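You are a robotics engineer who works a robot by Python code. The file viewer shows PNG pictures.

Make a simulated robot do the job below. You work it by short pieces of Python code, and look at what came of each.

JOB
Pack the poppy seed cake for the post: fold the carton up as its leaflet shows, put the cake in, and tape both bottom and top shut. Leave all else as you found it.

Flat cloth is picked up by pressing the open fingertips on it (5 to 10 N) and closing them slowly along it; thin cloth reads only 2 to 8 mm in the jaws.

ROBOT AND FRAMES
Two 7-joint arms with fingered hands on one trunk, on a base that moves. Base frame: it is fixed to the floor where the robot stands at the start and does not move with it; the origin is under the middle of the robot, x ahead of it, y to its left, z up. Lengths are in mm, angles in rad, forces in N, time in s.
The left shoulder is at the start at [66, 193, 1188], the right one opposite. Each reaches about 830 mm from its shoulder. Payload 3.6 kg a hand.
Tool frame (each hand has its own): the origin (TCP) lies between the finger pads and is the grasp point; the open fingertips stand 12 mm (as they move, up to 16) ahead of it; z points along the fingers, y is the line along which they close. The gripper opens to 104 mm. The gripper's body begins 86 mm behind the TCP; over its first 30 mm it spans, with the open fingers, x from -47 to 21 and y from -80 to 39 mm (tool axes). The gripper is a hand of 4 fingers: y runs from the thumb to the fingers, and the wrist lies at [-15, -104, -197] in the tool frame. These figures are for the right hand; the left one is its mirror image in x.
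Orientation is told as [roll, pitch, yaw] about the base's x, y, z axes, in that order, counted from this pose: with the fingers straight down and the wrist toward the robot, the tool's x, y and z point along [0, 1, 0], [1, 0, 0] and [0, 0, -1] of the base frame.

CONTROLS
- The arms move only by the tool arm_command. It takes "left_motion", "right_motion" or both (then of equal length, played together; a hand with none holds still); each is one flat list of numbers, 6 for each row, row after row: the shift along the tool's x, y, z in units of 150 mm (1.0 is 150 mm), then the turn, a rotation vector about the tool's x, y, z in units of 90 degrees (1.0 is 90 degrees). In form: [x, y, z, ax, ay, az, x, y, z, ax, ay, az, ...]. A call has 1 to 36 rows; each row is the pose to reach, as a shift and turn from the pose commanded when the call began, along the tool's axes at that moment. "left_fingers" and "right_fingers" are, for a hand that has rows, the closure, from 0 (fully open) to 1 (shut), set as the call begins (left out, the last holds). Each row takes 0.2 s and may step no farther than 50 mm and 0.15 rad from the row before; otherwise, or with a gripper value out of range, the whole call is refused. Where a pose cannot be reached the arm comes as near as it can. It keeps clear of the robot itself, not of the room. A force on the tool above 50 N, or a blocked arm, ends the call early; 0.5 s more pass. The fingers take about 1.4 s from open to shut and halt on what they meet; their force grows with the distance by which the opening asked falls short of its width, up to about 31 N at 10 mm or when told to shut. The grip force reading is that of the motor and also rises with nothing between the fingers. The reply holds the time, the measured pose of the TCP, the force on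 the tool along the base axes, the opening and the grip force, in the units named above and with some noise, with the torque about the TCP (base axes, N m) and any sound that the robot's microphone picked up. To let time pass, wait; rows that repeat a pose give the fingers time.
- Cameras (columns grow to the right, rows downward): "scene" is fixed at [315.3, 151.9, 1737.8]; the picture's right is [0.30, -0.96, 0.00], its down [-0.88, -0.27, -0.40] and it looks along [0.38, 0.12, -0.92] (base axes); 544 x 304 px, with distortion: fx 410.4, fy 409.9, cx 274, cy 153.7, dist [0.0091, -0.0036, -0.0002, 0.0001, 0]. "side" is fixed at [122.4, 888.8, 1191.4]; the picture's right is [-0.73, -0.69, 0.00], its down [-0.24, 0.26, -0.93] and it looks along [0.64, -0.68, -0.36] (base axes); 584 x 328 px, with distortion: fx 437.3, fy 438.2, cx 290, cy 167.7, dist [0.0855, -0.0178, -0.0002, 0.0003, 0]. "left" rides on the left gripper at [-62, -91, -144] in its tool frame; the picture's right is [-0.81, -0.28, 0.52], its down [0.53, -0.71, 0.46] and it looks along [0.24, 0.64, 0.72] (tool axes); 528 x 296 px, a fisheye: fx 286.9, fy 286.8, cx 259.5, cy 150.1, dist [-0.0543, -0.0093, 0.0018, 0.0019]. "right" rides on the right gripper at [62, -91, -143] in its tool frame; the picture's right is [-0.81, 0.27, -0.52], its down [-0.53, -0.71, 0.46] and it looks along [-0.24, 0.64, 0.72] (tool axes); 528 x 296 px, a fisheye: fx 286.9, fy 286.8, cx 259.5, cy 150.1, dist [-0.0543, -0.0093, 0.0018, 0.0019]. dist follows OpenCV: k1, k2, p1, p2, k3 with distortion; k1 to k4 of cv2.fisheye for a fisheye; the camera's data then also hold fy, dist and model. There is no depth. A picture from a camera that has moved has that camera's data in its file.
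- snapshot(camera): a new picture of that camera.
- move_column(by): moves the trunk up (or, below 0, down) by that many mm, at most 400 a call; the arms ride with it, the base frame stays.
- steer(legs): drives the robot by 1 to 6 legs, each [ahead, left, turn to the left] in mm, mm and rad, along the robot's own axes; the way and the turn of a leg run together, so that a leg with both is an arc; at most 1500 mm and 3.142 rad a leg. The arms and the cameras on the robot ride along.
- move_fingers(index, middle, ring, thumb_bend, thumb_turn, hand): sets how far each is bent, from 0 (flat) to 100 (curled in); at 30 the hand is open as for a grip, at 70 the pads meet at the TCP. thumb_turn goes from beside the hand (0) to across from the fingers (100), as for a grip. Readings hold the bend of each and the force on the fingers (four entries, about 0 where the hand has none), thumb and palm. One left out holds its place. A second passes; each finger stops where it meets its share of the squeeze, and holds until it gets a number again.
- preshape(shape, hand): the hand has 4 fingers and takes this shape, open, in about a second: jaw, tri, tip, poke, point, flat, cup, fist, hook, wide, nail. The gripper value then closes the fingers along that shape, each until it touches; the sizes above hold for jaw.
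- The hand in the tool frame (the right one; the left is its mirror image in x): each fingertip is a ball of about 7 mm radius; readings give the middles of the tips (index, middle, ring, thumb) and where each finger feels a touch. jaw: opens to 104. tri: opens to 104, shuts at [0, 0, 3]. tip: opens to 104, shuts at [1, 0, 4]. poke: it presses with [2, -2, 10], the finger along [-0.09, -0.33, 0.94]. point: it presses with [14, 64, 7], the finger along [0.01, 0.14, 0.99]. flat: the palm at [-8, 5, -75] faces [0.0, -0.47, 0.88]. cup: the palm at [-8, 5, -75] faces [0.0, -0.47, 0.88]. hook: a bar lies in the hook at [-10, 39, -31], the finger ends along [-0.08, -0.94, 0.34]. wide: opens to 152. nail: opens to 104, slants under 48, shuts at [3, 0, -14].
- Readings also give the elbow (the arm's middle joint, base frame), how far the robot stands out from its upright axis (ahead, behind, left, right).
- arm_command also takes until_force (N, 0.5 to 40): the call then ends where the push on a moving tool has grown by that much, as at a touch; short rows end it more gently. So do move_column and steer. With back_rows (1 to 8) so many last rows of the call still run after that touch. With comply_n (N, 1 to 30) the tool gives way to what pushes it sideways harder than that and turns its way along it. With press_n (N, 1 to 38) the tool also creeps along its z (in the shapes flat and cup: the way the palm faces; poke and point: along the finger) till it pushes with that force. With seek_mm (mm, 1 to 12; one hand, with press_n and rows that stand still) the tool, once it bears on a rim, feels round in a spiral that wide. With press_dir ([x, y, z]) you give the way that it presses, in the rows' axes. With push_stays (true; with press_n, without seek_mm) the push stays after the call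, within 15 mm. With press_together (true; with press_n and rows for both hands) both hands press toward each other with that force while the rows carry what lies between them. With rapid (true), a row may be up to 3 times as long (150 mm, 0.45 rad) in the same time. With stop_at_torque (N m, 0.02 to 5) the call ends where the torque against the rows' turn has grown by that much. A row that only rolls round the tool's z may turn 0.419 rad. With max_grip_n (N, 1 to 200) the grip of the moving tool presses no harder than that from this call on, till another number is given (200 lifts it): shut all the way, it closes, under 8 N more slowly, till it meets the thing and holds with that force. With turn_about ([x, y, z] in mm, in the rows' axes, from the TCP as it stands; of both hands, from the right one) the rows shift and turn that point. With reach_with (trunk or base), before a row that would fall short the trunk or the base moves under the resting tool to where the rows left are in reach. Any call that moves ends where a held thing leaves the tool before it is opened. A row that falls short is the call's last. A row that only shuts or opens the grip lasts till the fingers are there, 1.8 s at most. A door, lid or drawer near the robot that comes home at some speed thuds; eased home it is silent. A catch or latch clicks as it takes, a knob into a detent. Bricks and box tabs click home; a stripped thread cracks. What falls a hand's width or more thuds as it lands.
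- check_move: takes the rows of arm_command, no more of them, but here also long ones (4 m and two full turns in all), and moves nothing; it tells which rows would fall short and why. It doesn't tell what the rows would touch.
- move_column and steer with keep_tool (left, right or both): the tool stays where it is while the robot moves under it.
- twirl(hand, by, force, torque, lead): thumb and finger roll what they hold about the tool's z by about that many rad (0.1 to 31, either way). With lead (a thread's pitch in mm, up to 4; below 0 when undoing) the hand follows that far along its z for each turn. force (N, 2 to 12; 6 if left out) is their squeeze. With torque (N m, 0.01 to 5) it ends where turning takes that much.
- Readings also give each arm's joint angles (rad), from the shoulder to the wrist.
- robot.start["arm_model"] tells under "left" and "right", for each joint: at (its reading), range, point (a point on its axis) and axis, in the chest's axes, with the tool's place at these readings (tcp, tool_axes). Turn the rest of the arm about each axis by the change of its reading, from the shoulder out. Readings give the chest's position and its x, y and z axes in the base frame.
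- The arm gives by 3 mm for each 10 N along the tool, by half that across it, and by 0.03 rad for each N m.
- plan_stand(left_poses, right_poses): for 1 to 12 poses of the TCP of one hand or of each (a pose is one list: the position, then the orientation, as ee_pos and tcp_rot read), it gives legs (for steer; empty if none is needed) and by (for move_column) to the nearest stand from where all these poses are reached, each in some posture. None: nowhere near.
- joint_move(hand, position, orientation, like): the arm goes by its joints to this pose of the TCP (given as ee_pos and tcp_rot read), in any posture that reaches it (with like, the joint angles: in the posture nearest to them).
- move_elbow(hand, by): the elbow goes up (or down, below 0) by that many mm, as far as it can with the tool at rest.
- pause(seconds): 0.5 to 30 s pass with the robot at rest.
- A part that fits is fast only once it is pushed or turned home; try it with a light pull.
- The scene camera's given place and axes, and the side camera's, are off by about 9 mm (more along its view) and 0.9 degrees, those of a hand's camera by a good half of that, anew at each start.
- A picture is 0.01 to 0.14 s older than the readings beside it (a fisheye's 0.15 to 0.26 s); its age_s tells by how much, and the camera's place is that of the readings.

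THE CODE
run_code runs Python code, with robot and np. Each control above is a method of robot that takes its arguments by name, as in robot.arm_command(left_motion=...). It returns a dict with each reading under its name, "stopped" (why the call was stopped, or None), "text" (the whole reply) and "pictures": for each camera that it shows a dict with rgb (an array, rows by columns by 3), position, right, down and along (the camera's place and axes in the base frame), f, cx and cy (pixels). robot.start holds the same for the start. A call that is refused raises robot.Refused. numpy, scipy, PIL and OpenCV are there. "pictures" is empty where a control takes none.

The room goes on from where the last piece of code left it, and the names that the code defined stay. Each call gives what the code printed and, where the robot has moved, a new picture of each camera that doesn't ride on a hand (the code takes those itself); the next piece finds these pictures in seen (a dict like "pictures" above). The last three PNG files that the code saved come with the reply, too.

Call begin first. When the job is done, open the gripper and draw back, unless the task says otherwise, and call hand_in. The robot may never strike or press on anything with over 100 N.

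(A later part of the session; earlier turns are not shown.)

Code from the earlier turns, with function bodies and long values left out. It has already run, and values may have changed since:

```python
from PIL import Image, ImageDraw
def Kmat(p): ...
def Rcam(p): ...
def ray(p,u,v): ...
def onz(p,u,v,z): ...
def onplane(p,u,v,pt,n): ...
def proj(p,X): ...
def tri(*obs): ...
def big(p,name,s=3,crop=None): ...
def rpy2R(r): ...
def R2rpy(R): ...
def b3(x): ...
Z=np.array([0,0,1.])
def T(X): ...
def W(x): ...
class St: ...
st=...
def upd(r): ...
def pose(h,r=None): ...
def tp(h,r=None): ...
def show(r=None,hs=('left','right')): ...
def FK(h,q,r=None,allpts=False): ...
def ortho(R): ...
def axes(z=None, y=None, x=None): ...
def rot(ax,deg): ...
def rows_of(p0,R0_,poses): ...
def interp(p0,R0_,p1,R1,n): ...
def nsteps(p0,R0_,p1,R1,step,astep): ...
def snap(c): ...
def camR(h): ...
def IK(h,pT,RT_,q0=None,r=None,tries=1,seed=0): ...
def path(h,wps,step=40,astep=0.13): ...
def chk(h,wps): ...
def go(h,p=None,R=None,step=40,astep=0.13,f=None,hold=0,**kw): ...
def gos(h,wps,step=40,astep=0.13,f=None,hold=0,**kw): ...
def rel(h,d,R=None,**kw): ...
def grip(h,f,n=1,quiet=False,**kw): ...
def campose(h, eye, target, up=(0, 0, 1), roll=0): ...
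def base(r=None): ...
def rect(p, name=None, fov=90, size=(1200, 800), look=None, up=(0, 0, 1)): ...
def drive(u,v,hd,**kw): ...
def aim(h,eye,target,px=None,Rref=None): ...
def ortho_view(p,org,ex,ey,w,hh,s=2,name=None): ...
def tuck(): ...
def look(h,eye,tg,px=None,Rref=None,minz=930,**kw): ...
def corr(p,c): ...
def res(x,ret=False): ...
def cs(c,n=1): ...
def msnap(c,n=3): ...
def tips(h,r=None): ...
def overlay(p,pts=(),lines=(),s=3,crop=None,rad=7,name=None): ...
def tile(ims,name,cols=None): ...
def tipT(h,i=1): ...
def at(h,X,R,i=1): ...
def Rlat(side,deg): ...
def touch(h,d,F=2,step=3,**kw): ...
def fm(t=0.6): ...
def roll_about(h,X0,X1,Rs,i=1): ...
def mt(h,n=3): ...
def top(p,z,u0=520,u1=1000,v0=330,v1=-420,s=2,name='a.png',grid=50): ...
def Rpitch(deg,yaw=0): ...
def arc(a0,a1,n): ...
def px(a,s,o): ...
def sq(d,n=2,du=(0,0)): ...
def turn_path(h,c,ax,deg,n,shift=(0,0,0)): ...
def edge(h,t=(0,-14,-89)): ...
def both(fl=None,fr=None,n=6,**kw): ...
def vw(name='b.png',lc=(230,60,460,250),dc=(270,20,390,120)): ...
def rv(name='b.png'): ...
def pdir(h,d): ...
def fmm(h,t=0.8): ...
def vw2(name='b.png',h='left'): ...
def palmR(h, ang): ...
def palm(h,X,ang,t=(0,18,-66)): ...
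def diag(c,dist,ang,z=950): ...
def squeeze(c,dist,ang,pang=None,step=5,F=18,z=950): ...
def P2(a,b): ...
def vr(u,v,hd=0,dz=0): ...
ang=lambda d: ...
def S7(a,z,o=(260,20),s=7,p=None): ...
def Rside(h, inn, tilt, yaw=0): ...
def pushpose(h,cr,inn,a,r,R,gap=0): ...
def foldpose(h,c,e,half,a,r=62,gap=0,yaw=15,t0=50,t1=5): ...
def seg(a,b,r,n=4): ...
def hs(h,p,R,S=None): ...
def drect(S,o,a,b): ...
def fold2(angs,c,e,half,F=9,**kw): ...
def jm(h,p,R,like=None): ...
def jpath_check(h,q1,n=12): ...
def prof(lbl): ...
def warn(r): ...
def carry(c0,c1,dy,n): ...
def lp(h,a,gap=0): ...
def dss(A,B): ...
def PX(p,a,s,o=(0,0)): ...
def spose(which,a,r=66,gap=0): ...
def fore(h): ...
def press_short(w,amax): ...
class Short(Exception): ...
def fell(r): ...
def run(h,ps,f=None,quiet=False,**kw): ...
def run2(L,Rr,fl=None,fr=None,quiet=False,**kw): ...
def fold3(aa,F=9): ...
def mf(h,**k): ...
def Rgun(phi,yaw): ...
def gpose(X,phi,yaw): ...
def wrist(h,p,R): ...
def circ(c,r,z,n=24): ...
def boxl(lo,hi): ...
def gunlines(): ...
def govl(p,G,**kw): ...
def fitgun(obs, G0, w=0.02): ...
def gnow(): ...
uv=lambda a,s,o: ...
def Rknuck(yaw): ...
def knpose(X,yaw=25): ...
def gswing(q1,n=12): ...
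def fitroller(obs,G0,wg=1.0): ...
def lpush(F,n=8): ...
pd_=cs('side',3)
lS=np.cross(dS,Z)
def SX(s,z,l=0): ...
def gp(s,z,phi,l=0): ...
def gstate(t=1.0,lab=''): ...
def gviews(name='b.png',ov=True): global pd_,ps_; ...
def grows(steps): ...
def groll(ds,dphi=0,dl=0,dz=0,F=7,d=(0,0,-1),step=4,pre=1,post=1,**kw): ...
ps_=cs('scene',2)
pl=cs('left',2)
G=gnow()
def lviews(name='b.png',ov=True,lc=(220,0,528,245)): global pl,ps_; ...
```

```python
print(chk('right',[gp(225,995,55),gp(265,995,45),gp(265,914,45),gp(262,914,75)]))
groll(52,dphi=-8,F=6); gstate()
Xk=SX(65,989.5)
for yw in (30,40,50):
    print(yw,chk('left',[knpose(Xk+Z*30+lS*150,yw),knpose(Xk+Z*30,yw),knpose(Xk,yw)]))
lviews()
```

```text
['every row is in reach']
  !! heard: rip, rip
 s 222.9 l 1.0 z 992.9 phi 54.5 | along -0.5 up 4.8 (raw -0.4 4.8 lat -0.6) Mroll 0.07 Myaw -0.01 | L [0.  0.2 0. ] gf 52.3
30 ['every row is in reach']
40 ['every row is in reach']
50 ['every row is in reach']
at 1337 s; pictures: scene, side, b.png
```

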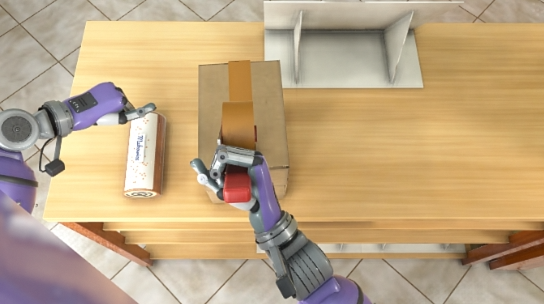

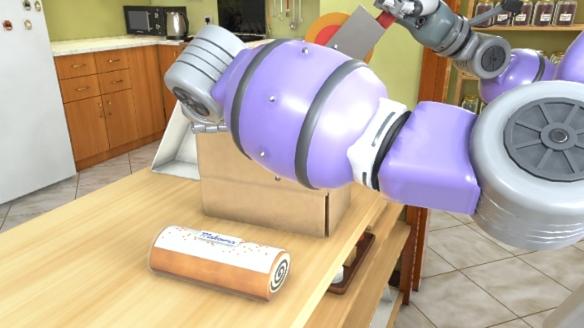

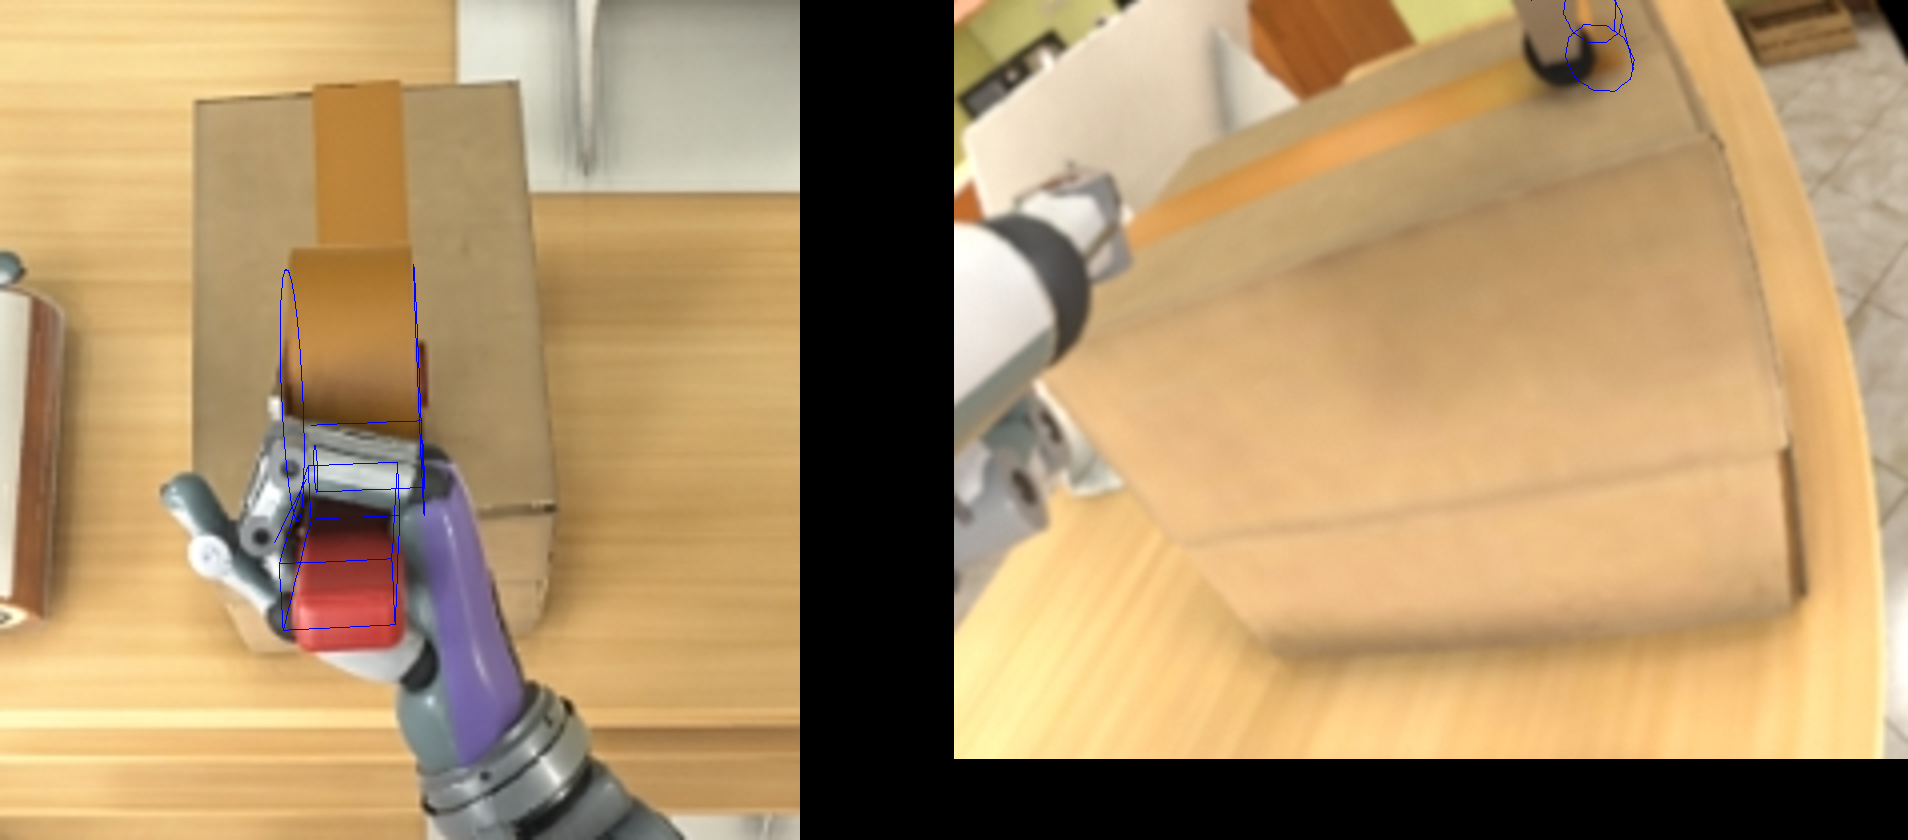

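```python
gos('left',[knpose(Xk+Z*35+lS*170,35),knpose(Xk+Z*30,35)],step=25)
r=upd(robot.move_elbow(hand='left',by=120)); print(T(r['left_elbow']),r['left_joint angles'],r['stopped'])
gos('left',[knpose(Xk+Z*8,35)],step=10)
lpush(12)
gstate(); gviews()
```

```text
left T [803.7  89.  991.6] x [0.82 0.57 0.  ] y [ 0.52 -0.75  0.41] z [ 0.24 -0.34 -0.91] F [-0.6  0.2  0.6] M [-0.01  0.03 -0.03] gap 0.0 gf 31.6 ff [0.0, 0.1, 0.0, 0.0, 0.0, 0.0] q [ 1.01  0.32 -0.56  1.31  1.21 -0.92 -0.66]
  > right_touch: [[4.4, -11.3, -49.5], [-9.6, -13.5, -46.0], [-23.2, -14.7, -50.8], -]
[ 488.224  414.119 1200.2  ] [1.522, 0.586, -1.559, 1.304, 1.957, -0.347, -0.672] None
left T [804.5  92.7 972.2] x [ 0.82  0.57 -0.01] y [ 0.52 -0.75  0.41] z [ 0.23 -0.34 -0.91] F [ 0.4 -0.8 -1.1] M [0. 0. 0.] gap 0.0 gf 31.6 ff [0.0, 0.0, 0.0, 0.0, 0.0, 0.0] q [ 1.45  0.56 -1.5   1.25  1.98 -0.37 -0.75]
  > right_touch: [[4.8, -10.0, -49.2], [-9.6, -14.3, -47.4], [-23.6, -15.2, -50.6], -]
left (array([-2.2, -1.1, 11.6]), array([ 0.14, -0.17,  0.03]), [0.0, 11.2, 0.0, 0.1, 0.0, 0.0])
 s 224.2 l 1.5 z 993.9 phi 54.3 | along -0.6 up 4.5 (raw -0.2 4.3 lat 0.1) Mroll 0.04 Myaw -0.02 | L [-2.4 -0.4 11.3] gf 51.6
at 1346 s; pictures: scene, side, b.png
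```

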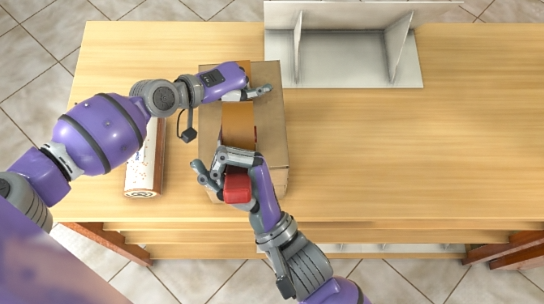

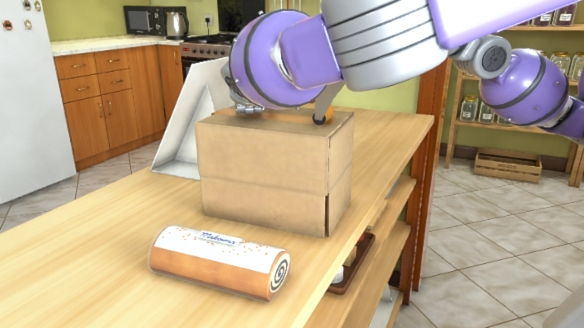

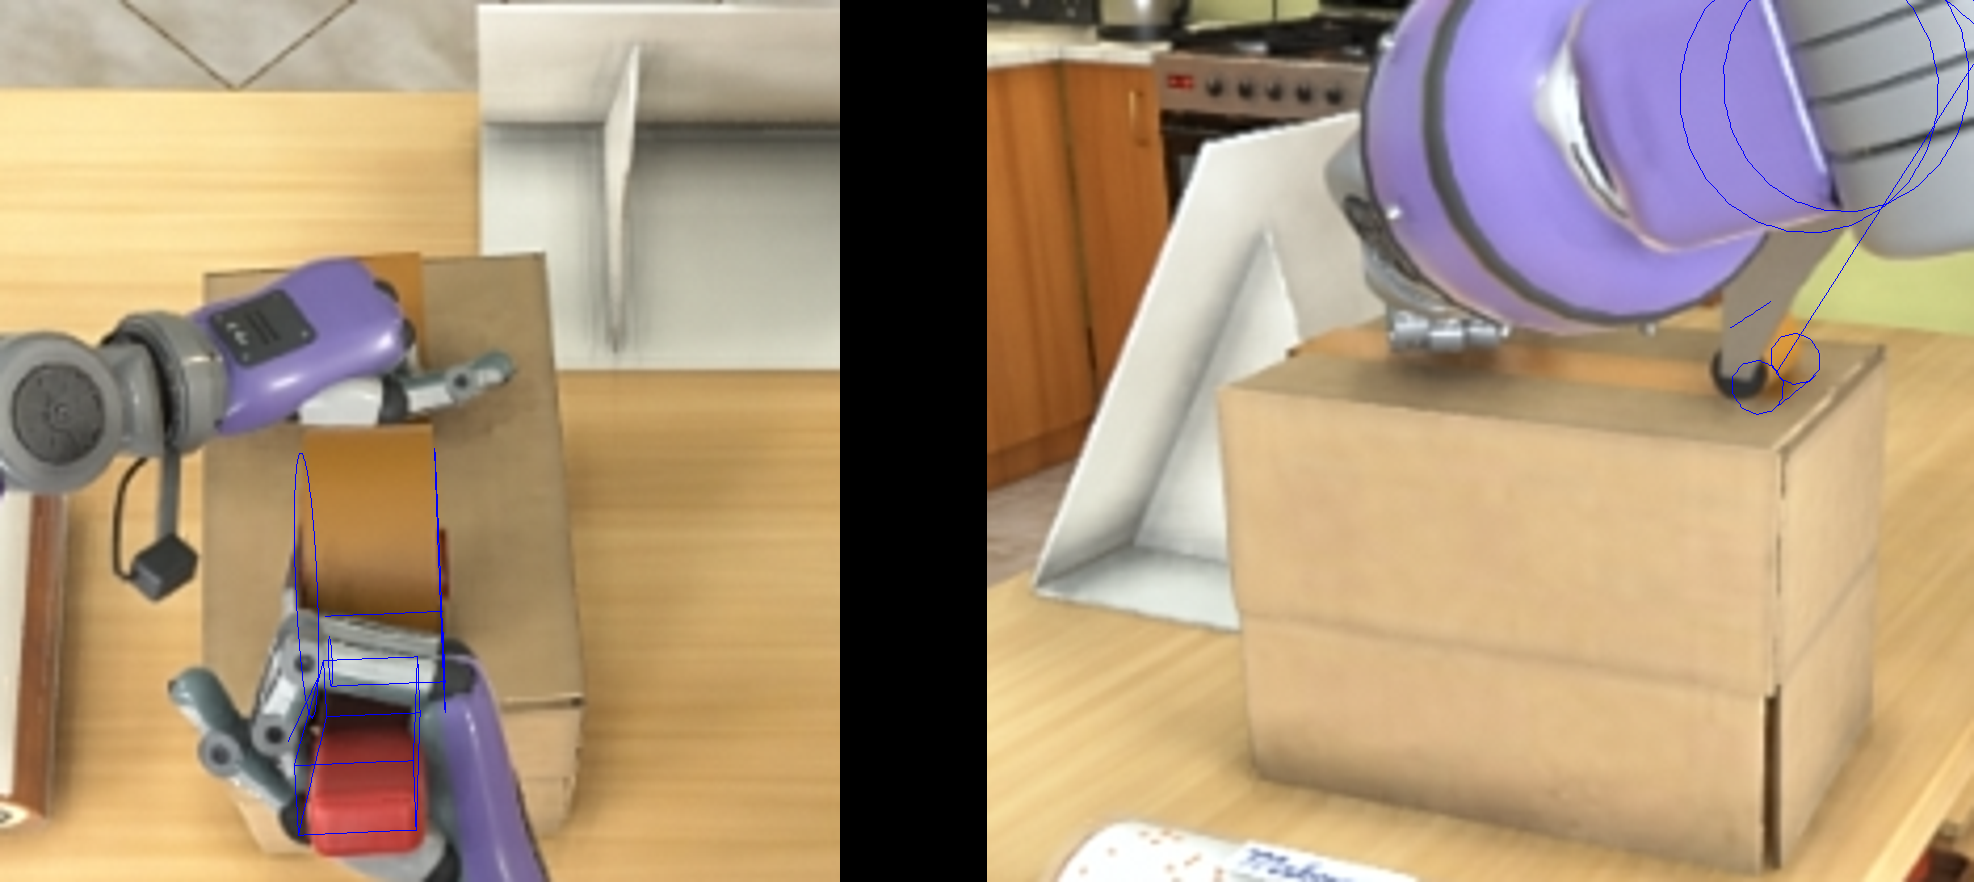

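```python
def sviews(name='b.png',ov=True):
    global ps_,pd_
    pd_=cs('side',2); G=gnow()
    tile([govl(pd_,G,s=6,crop=(260,70,400,220)),overlay(pd_,s=6,crop=(260,70,400,220))],name)
groll(24,dphi=-9,F=5.5,step=3,post=3); gstate(); sviews()
```

```text
!! heard: rip
 s 245.5 l -1.9 z 988.7 phi 44.7 | along 0.6 up 7.5 (raw 0.8 7.4 lat -0.1) Mroll -0.04 Myaw 0.02 | L [-2.2 -0.3 12.3] gf 55.5
at 1350 s; pictures: scene, side, b.png
```

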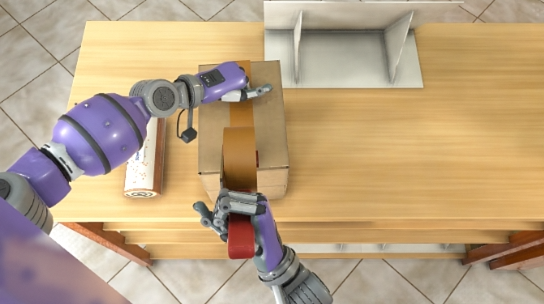

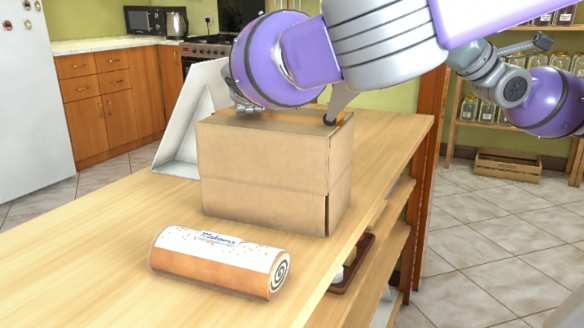

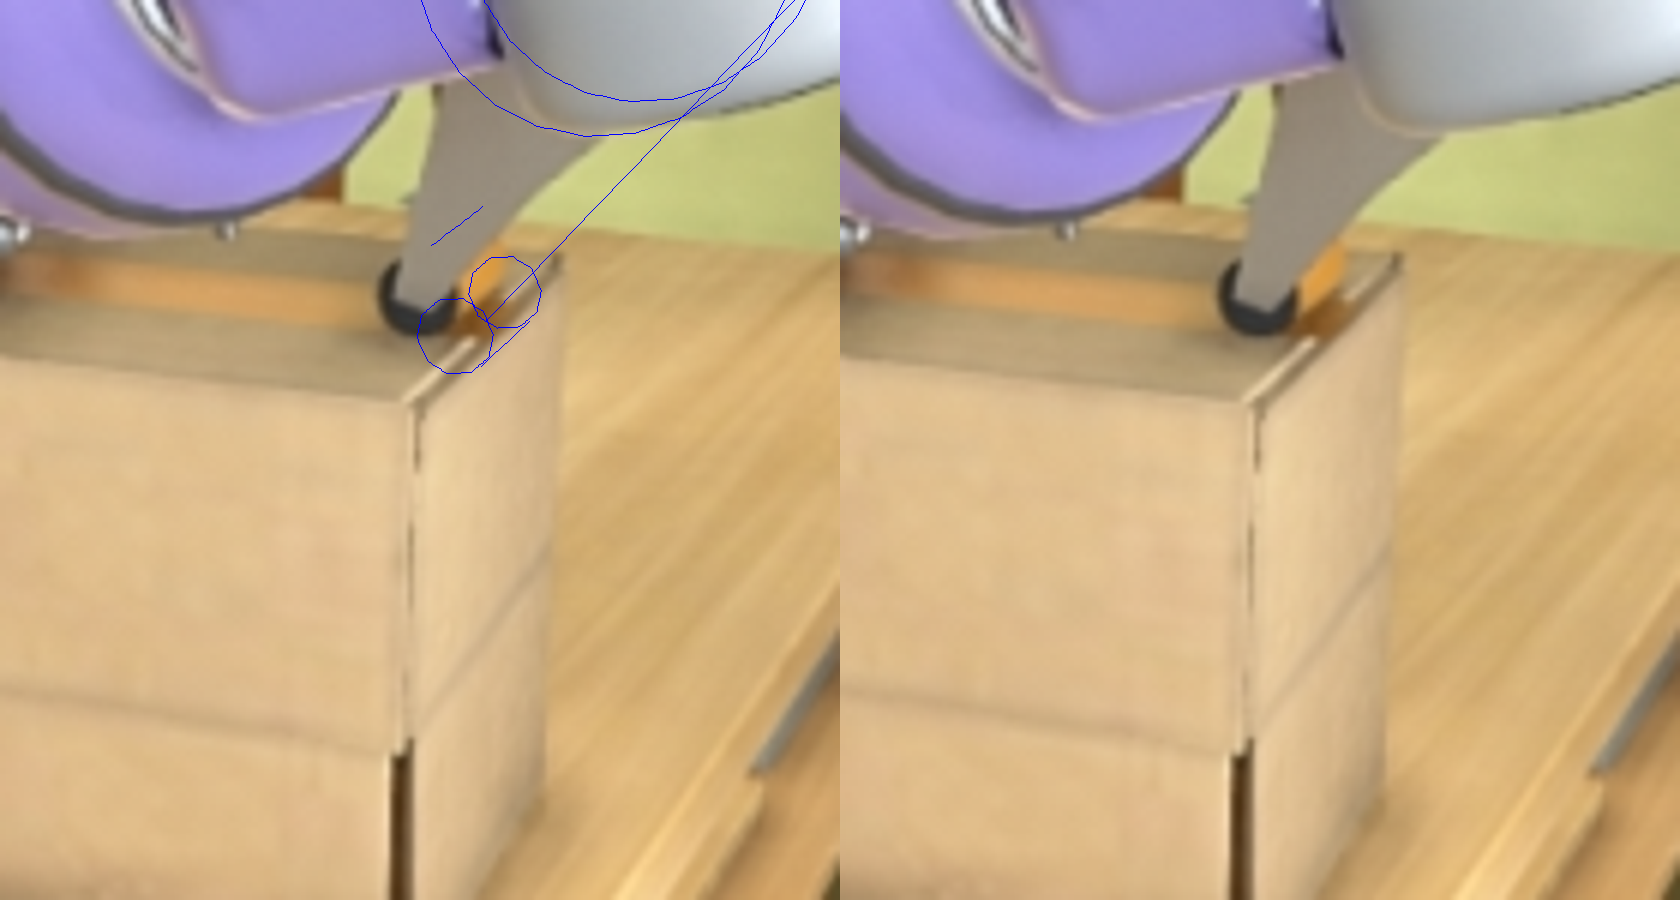

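```python
groll(3,dz=5,F=0,step=2,pre=0); gstate()
groll(4,dz=0,F=0,step=2,pre=0); gstate()
groll(4,dz=0,F=0,step=2,pre=0); gstate(); sviews()
```

```text
s 248.4 l -0.1 z 991.9 phi 45.2 | along -0.7 up 4.1 (raw -0.6 4.1 lat 0.0) Mroll 0.02 Myaw 0.01 | L [-2.9 -0.6 12. ] gf 52.3
 s 254.3 l 1.7 z 991.6 phi 45.2 | along -0.3 up 4.6 (raw -0.2 4.5 lat -0.1) Mroll 0.00 Myaw 0.01 | L [-2.6 -0.6 12.4] gf 52.2
 s 258.2 l 1.6 z 992.4 phi 45.4 | along 0.3 up 5.1 (raw 0.4 5.0 lat -0.1) Mroll 0.01 Myaw -0.02 | L [-2.2 -0.6 12.2] gf 52.3
at 1356 s; pictures: scene, side, b.png
```

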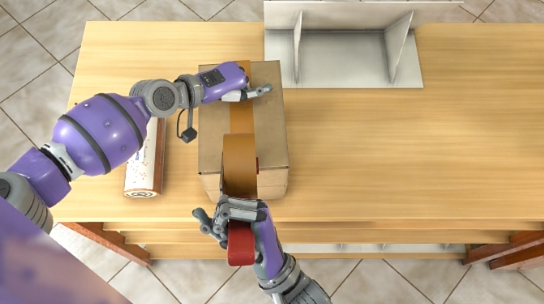

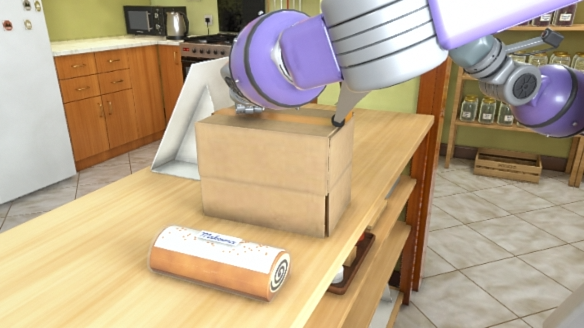

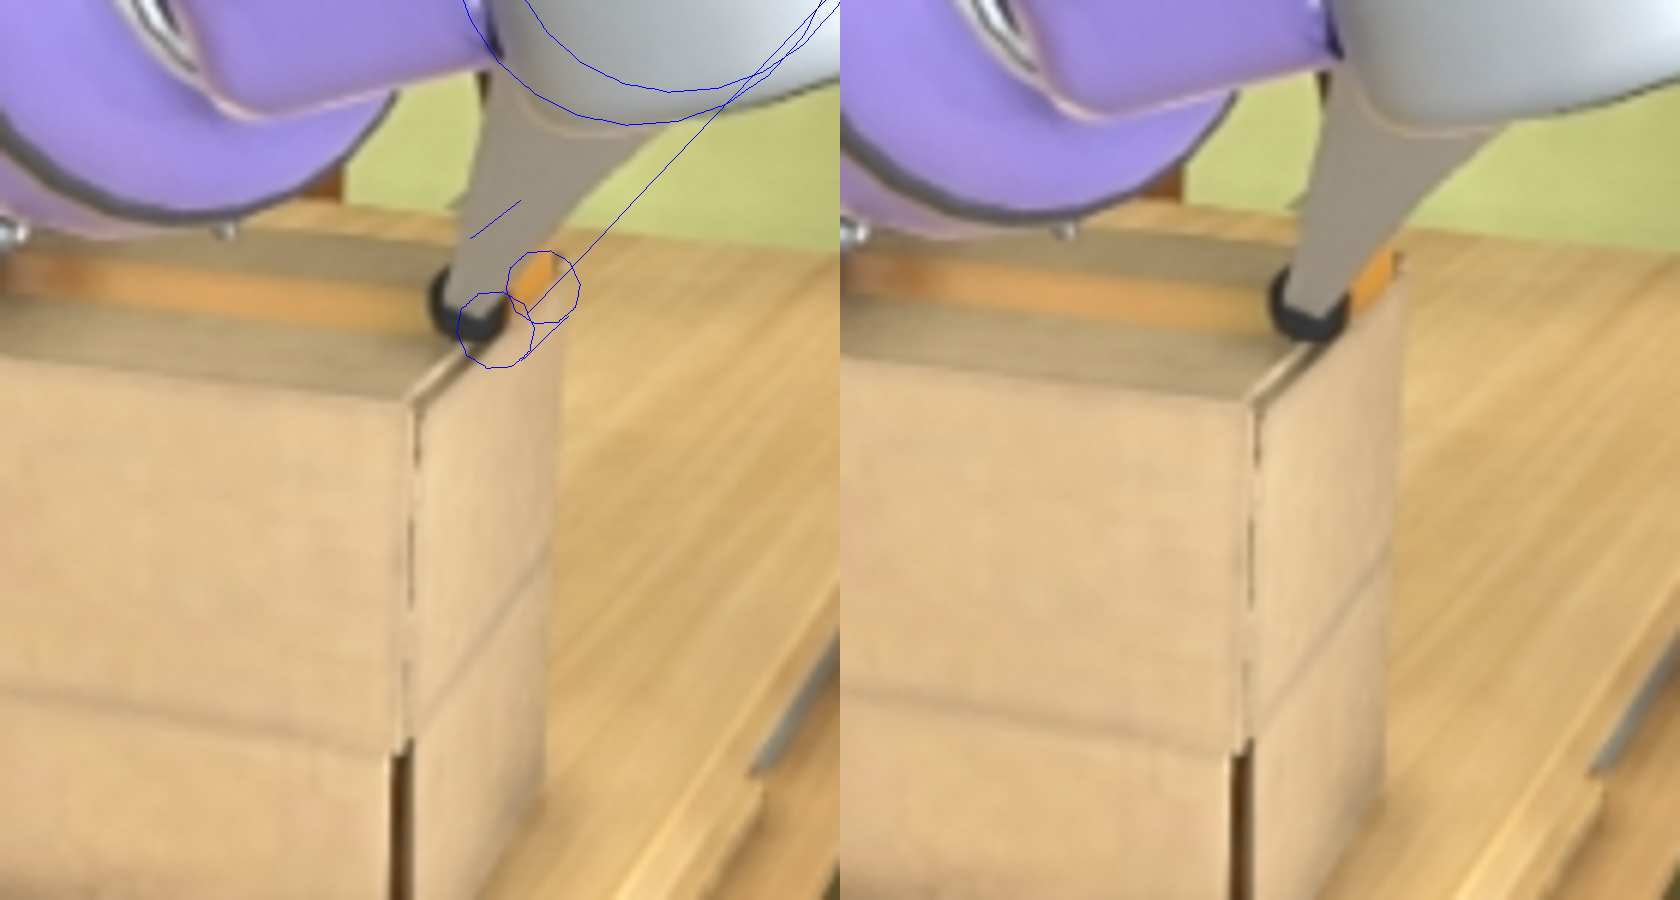

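```python
for k in range(5):
    groll(2,dz=0,F=0,step=2,pre=0); f=gstate()
    if f[1]<3 or f[0]>2: break
sviews()
```

```text
s 263.6 l 2.4 z 988.5 phi 46.4 | along 0.0 up 0.2 (raw 0.1 0.1 lat -0.1) Mroll -0.03 Myaw 0.02 | L [-2.6 -0.4 12.2] gf 45.5
at 1358 s; pictures: scene, side, b.png
```

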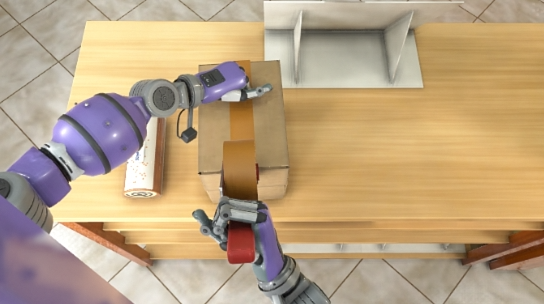

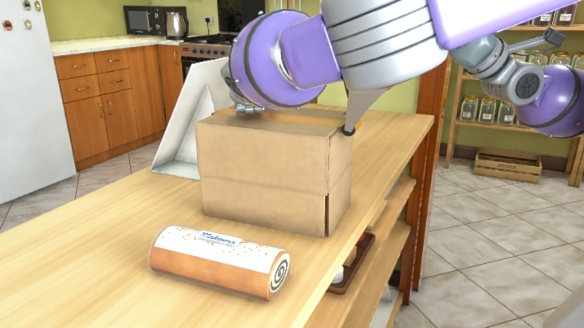

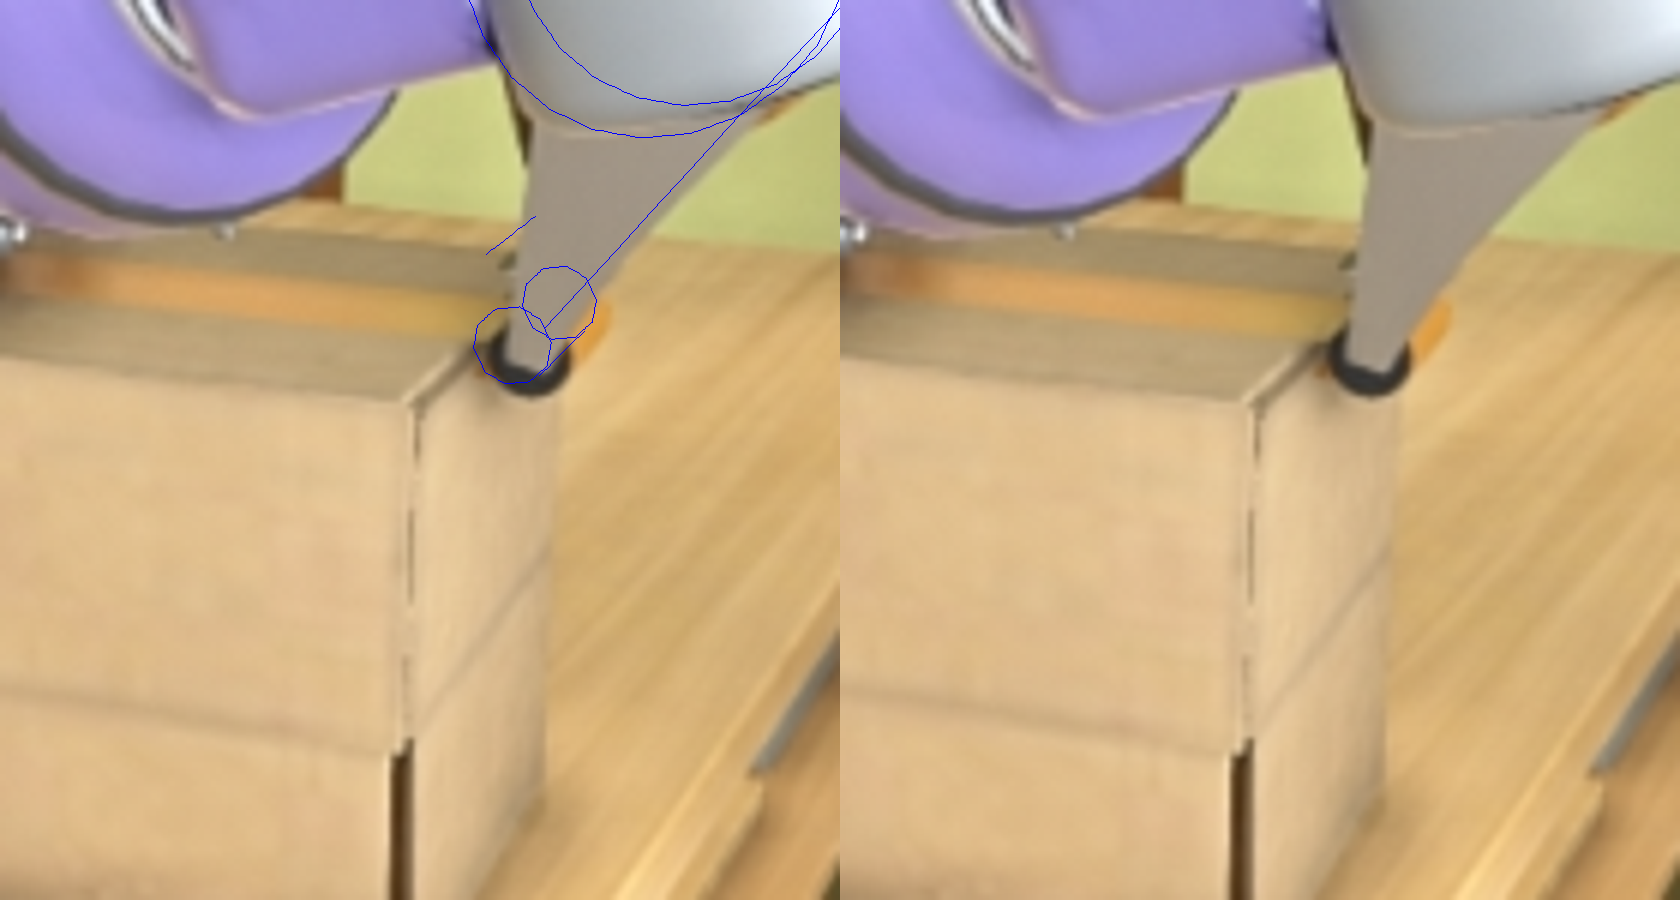

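```python
for ph in (34,38,42):
    print(ph,chk('right',[gp(258,990,ph),gp(256,950,ph),gp(256,918,ph)]))
print(st.r['right_joint angles'],T(st.r['right_elbow']),tp('right')[0])
```

```text
34 ['every row is in reach']
38 ['every row is in reach']
42 ['every row is in reach']
[-0.014, 0.305, -0.654, 2.356, 0.028, 0.223, 1.237] [ 166.422 -197.12   980.1  ] [ 479.07  137.91 1189.9 ]
at 1358 s; pictures: scene, side
```

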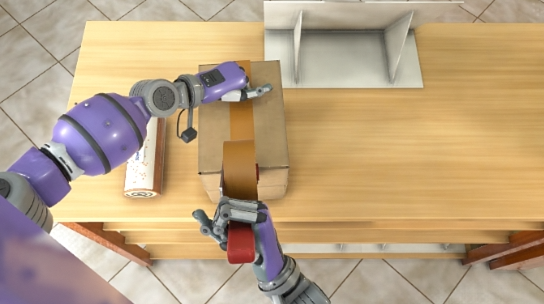

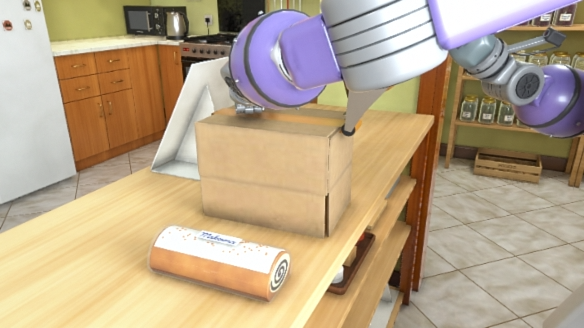

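```python
groll(0,dphi=-9,dz=2,dl=-1,F=0,pre=0); gstate()
for k in range(8):
    groll(-2.5,dz=1.2,F=0,step=2.5,pre=0); f=gstate()
    if f[0]>3.5: break
sviews()
```

```text
s 262.9 l 1.3 z 989.7 phi 37.4 | along -0.2 up 0.0 (raw -0.3 0.2 lat -0.1) Mroll 0.00 Myaw -0.00 | L [-2.7 -0.6 12.6] gf 46.1
 s 260.5 l 2.1 z 991.4 phi 37.4 | along -0.1 up 0.2 (raw 0.1 0.1 lat 0.2) Mroll 0.01 Myaw -0.02 | L [-2.7 -0.7 12.3] gf 45.1
 s 258.7 l 2.3 z 992.5 phi 37.4 | along 0.0 up 0.2 (raw 0.2 0.0 lat -0.0) Mroll 0.00 Myaw 0.00 | L [-2.3 -0.4 12.5] gf 45.6
 s 256.4 l 0.9 z 992.0 phi 37.4 | along 0.2 up 0.2 (raw 0.2 0.1 lat 0.1) Mroll -0.01 Myaw -0.00 | L [-2.3 -0.4 12.2] gf 44.6
 s 254.6 l 1.7 z 994.5 phi 37.5 | along 0.4 up 0.1 (raw 0.7 -0.1 lat 0.1) Mroll -0.01 Myaw 0.00 | L [-2.  -0.7 12.2] gf 43.6
 s 250.9 l 0.5 z 995.1 phi 37.5 | along 0.5 up 0.3 (raw 0.8 0.0 lat 0.2) Mroll -0.04 Myaw -0.01 | L [-2.4  0.1 12.2] gf 43.5
 s 248.6 l 1.7 z 997.4 phi 37.5 | along 0.6 up 0.3 (raw 0.7 0.2 lat 0.1) Mroll -0.07 Myaw -0.02 | L [-2.3 -0.6 12.4] gf 43.4
 s 247.9 l 1.6 z 997.9 phi 37.5 | along 0.7 up 0.2 (raw 0.6 0.3 lat 0.2) Mroll -0.01 Myaw -0.01 | L [-1.9 -0.3 12.3] gf 42.8
 s 244.5 l 1.5 z 999.3 phi 37.6 | along 0.9 up 0.2 (raw 0.9 0.1 lat 0.2) Mroll -0.04 Myaw 0.02 | L [-1.9 -0.1 12.1] gf 42.8
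at 1373 s; pictures: scene, side, b.png
```

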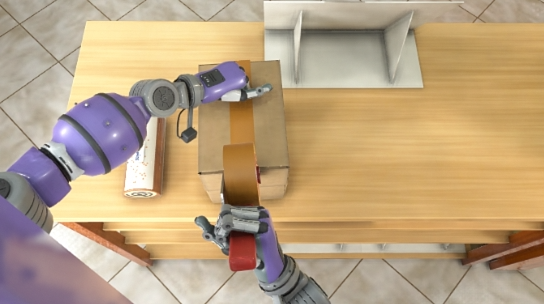

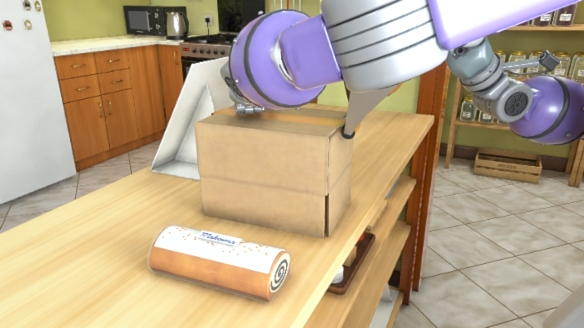

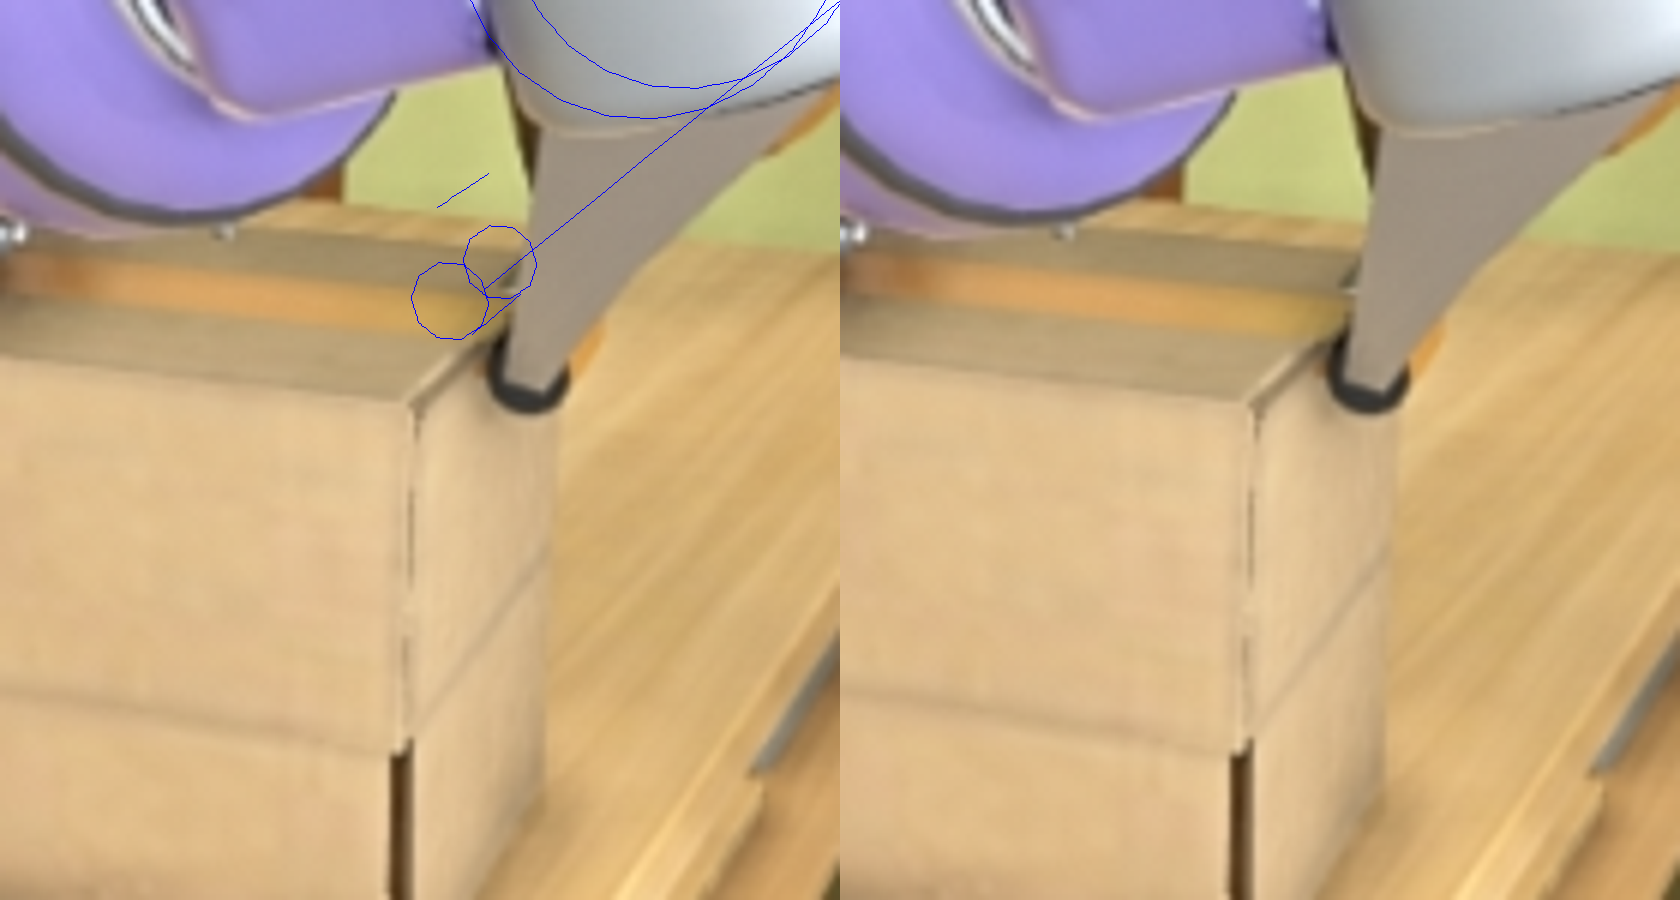

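```python
r=st.r
for k in ['right_bend','right_finger forces','right_fingertips','right_touch','right_gripper_force','right_moment','right_mean force']: print(k,r[k])
ps_=cs('scene',2); pr=cs('right',2); G=gnow(); pd_=cs('side',2)
tile([govl(ps_,G,s=5,crop=(170,130,300,304)),govl(pr,G,s=2.5)],'b.png')
govl(pd_,G,s=4,crop=(300,0,584,200),name='a.png');None
```

```text
right_bend [93.0, 93.0, 95.0, 67.0, 100.0]
right_finger forces [10.1, 16.6, 26.7, 0.0, 0.0, 31.4]
right_fingertips [[5.3, -12.7, -45.2], [-9.4, -11.9, -46.7], [-22.8, -20.0, -53.4], [-17.6, -2.9, -4.7]]
right_touch [[4.5, -9.8, -48.8], [-10.2, -13.1, -47.3], [-23.2, -16.8, -52.6], None]
right_gripper_force 42.8
right_moment [0.04, 0.61, -0.03]
right_mean force [-0.94, -0.17, -4.11]
at 1373 s; pictures: a.png
```

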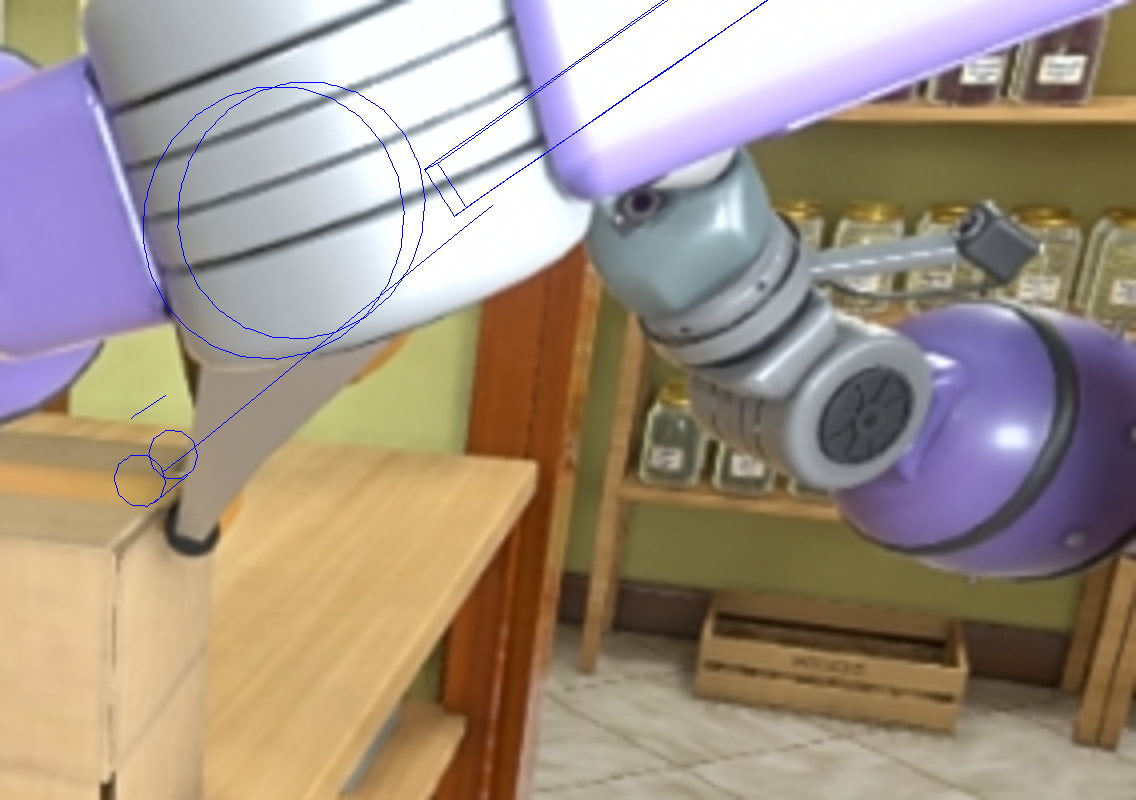

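```python
tile([govl(ps_,G,s=4.5,crop=(170,130,300,304)),govl(pr,G,s=2.4)],'b.png')
```

```text
at 1373 s; pictures: none, as the robot has not moved
```

```python
govl(ps_,G,s=5,crop=(170,130,300,304),name='a.png');govl(pr,G,s=2.6,name='c.png');None
import os; print(os.getcwd(), Image.open('b.png').size)
```

```text
/workdir/runs/start0 (2534, 783)
at 1373 s; pictures: a.png, c.png
```

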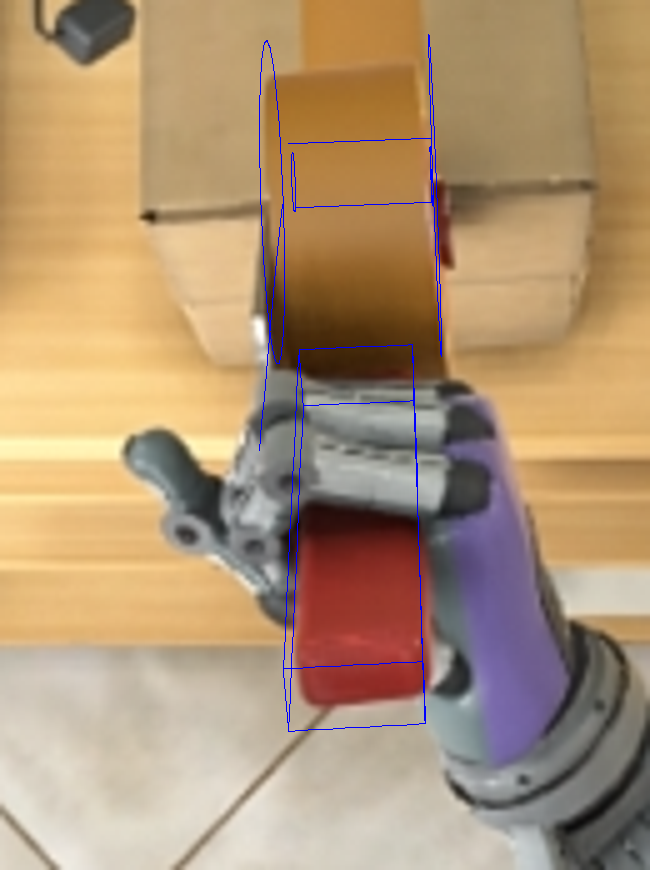

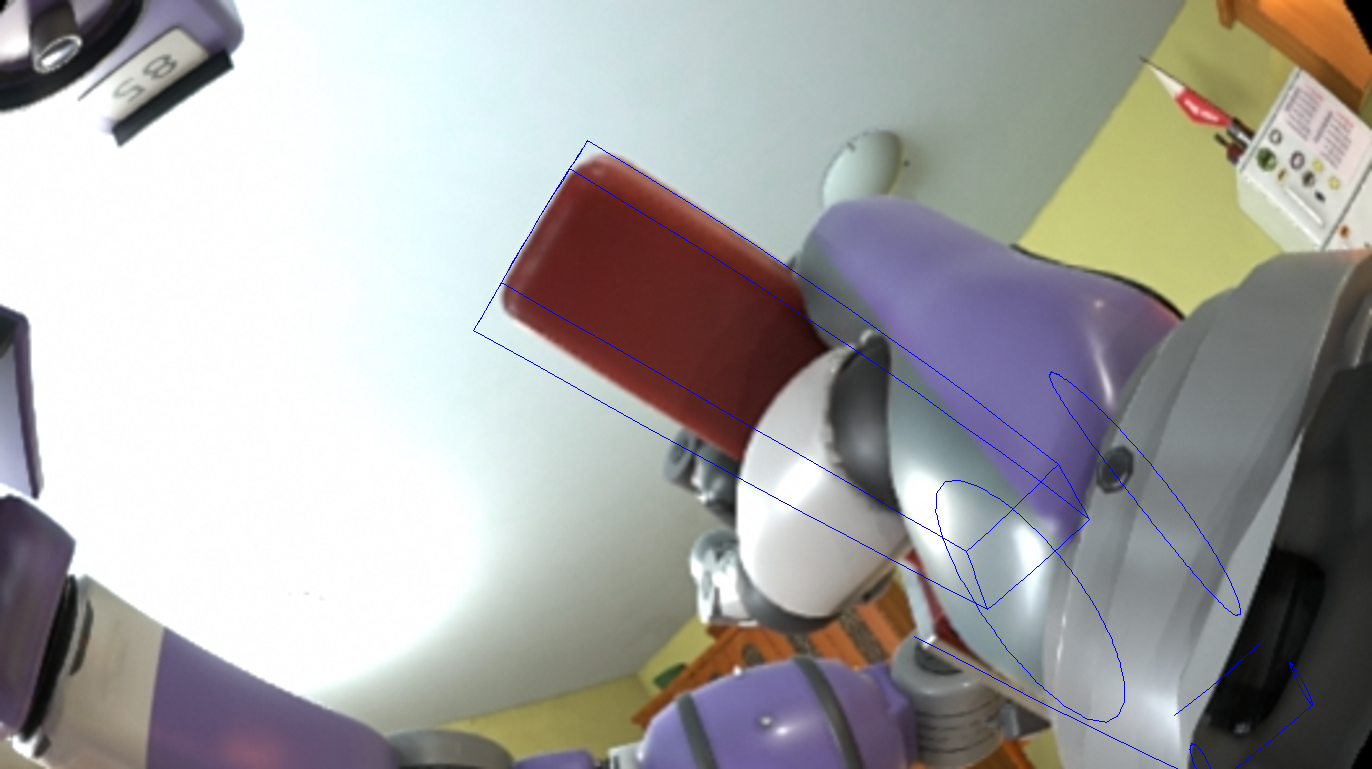

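```python
for k in range(3):
    mf('right',index=100,middle=100,ring=100); gstate(0.6)
sviews()
```

```text
{'index': 100, 'middle': 100, 'ring': 100} [93.0, 94.0, 95.0, 67.0, 100.0] [[4.4, -11.9, -45.6], [-9.8, -11.9, -46.5], [-24.3, -20.2, -53.8], [-18.9, -3.1, -3.8]] [12.3, 18.5, 25.9, 0.0, 0.0, 34.9] [[5.4, -10.4, -49.1], [-10.3, -13.5, -47.9], [-22.6, -15.9, -53.0], None] None
 s 244.5 l 1.5 z 999.3 phi 37.6 | along 0.8 up 0.1 (raw 0.9 0.0 lat -0.3) Mroll -0.00 Myaw -0.00 | L [-2.1 -0.2 12.5] gf 45.9
{'index': 100, 'middle': 100, 'ring': 100} [93.0, 93.0, 95.0, 67.0, 100.0] [[4.4, -11.9, -46.2], [-9.0, -12.3, -45.9], [-24.3, -20.2, -53.8], [-18.9, -3.1, -3.8]] [12.9, 18.8, 25.7, 0.1, 0.0, 35.9] [[3.9, -9.6, -48.9], [-10.3, -12.8, -47.8], [-23.3, -15.5, -52.9], None] None
 s 244.5 l 1.5 z 999.3 phi 37.6 | along 0.8 up 0.2 (raw 0.8 0.2 lat 0.2) Mroll -0.04 Myaw -0.04 | L [-1.8 -0.4 12. ] gf 46.7
{'index': 100, 'middle': 100, 'ring': 100} [93.0, 94.0, 95.0, 67.0, 100.0] [[5.1, -11.9, -46.0], [-9.0, -12.3, -45.9], [-24.3, -20.2, -53.8], [-18.9, -3.1, -3.8]] [12.9, 18.4, 26.0, 0.1, 0.0, 36.2] [[5.1, -9.5, -49.8], [-9.9, -13.2, -47.3], [-23.4, -15.5, -53.5], None] None
 s 244.7 l 1.2 z 999.0 phi 37.7 | along 0.7 up 0.2 (raw 0.8 0.1 lat -0.1) Mroll 0.01 Myaw -0.04 | L [-1.8 -0.2 11.9] gf 47.1
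at 1377 s; pictures: scene, side, b.png
```

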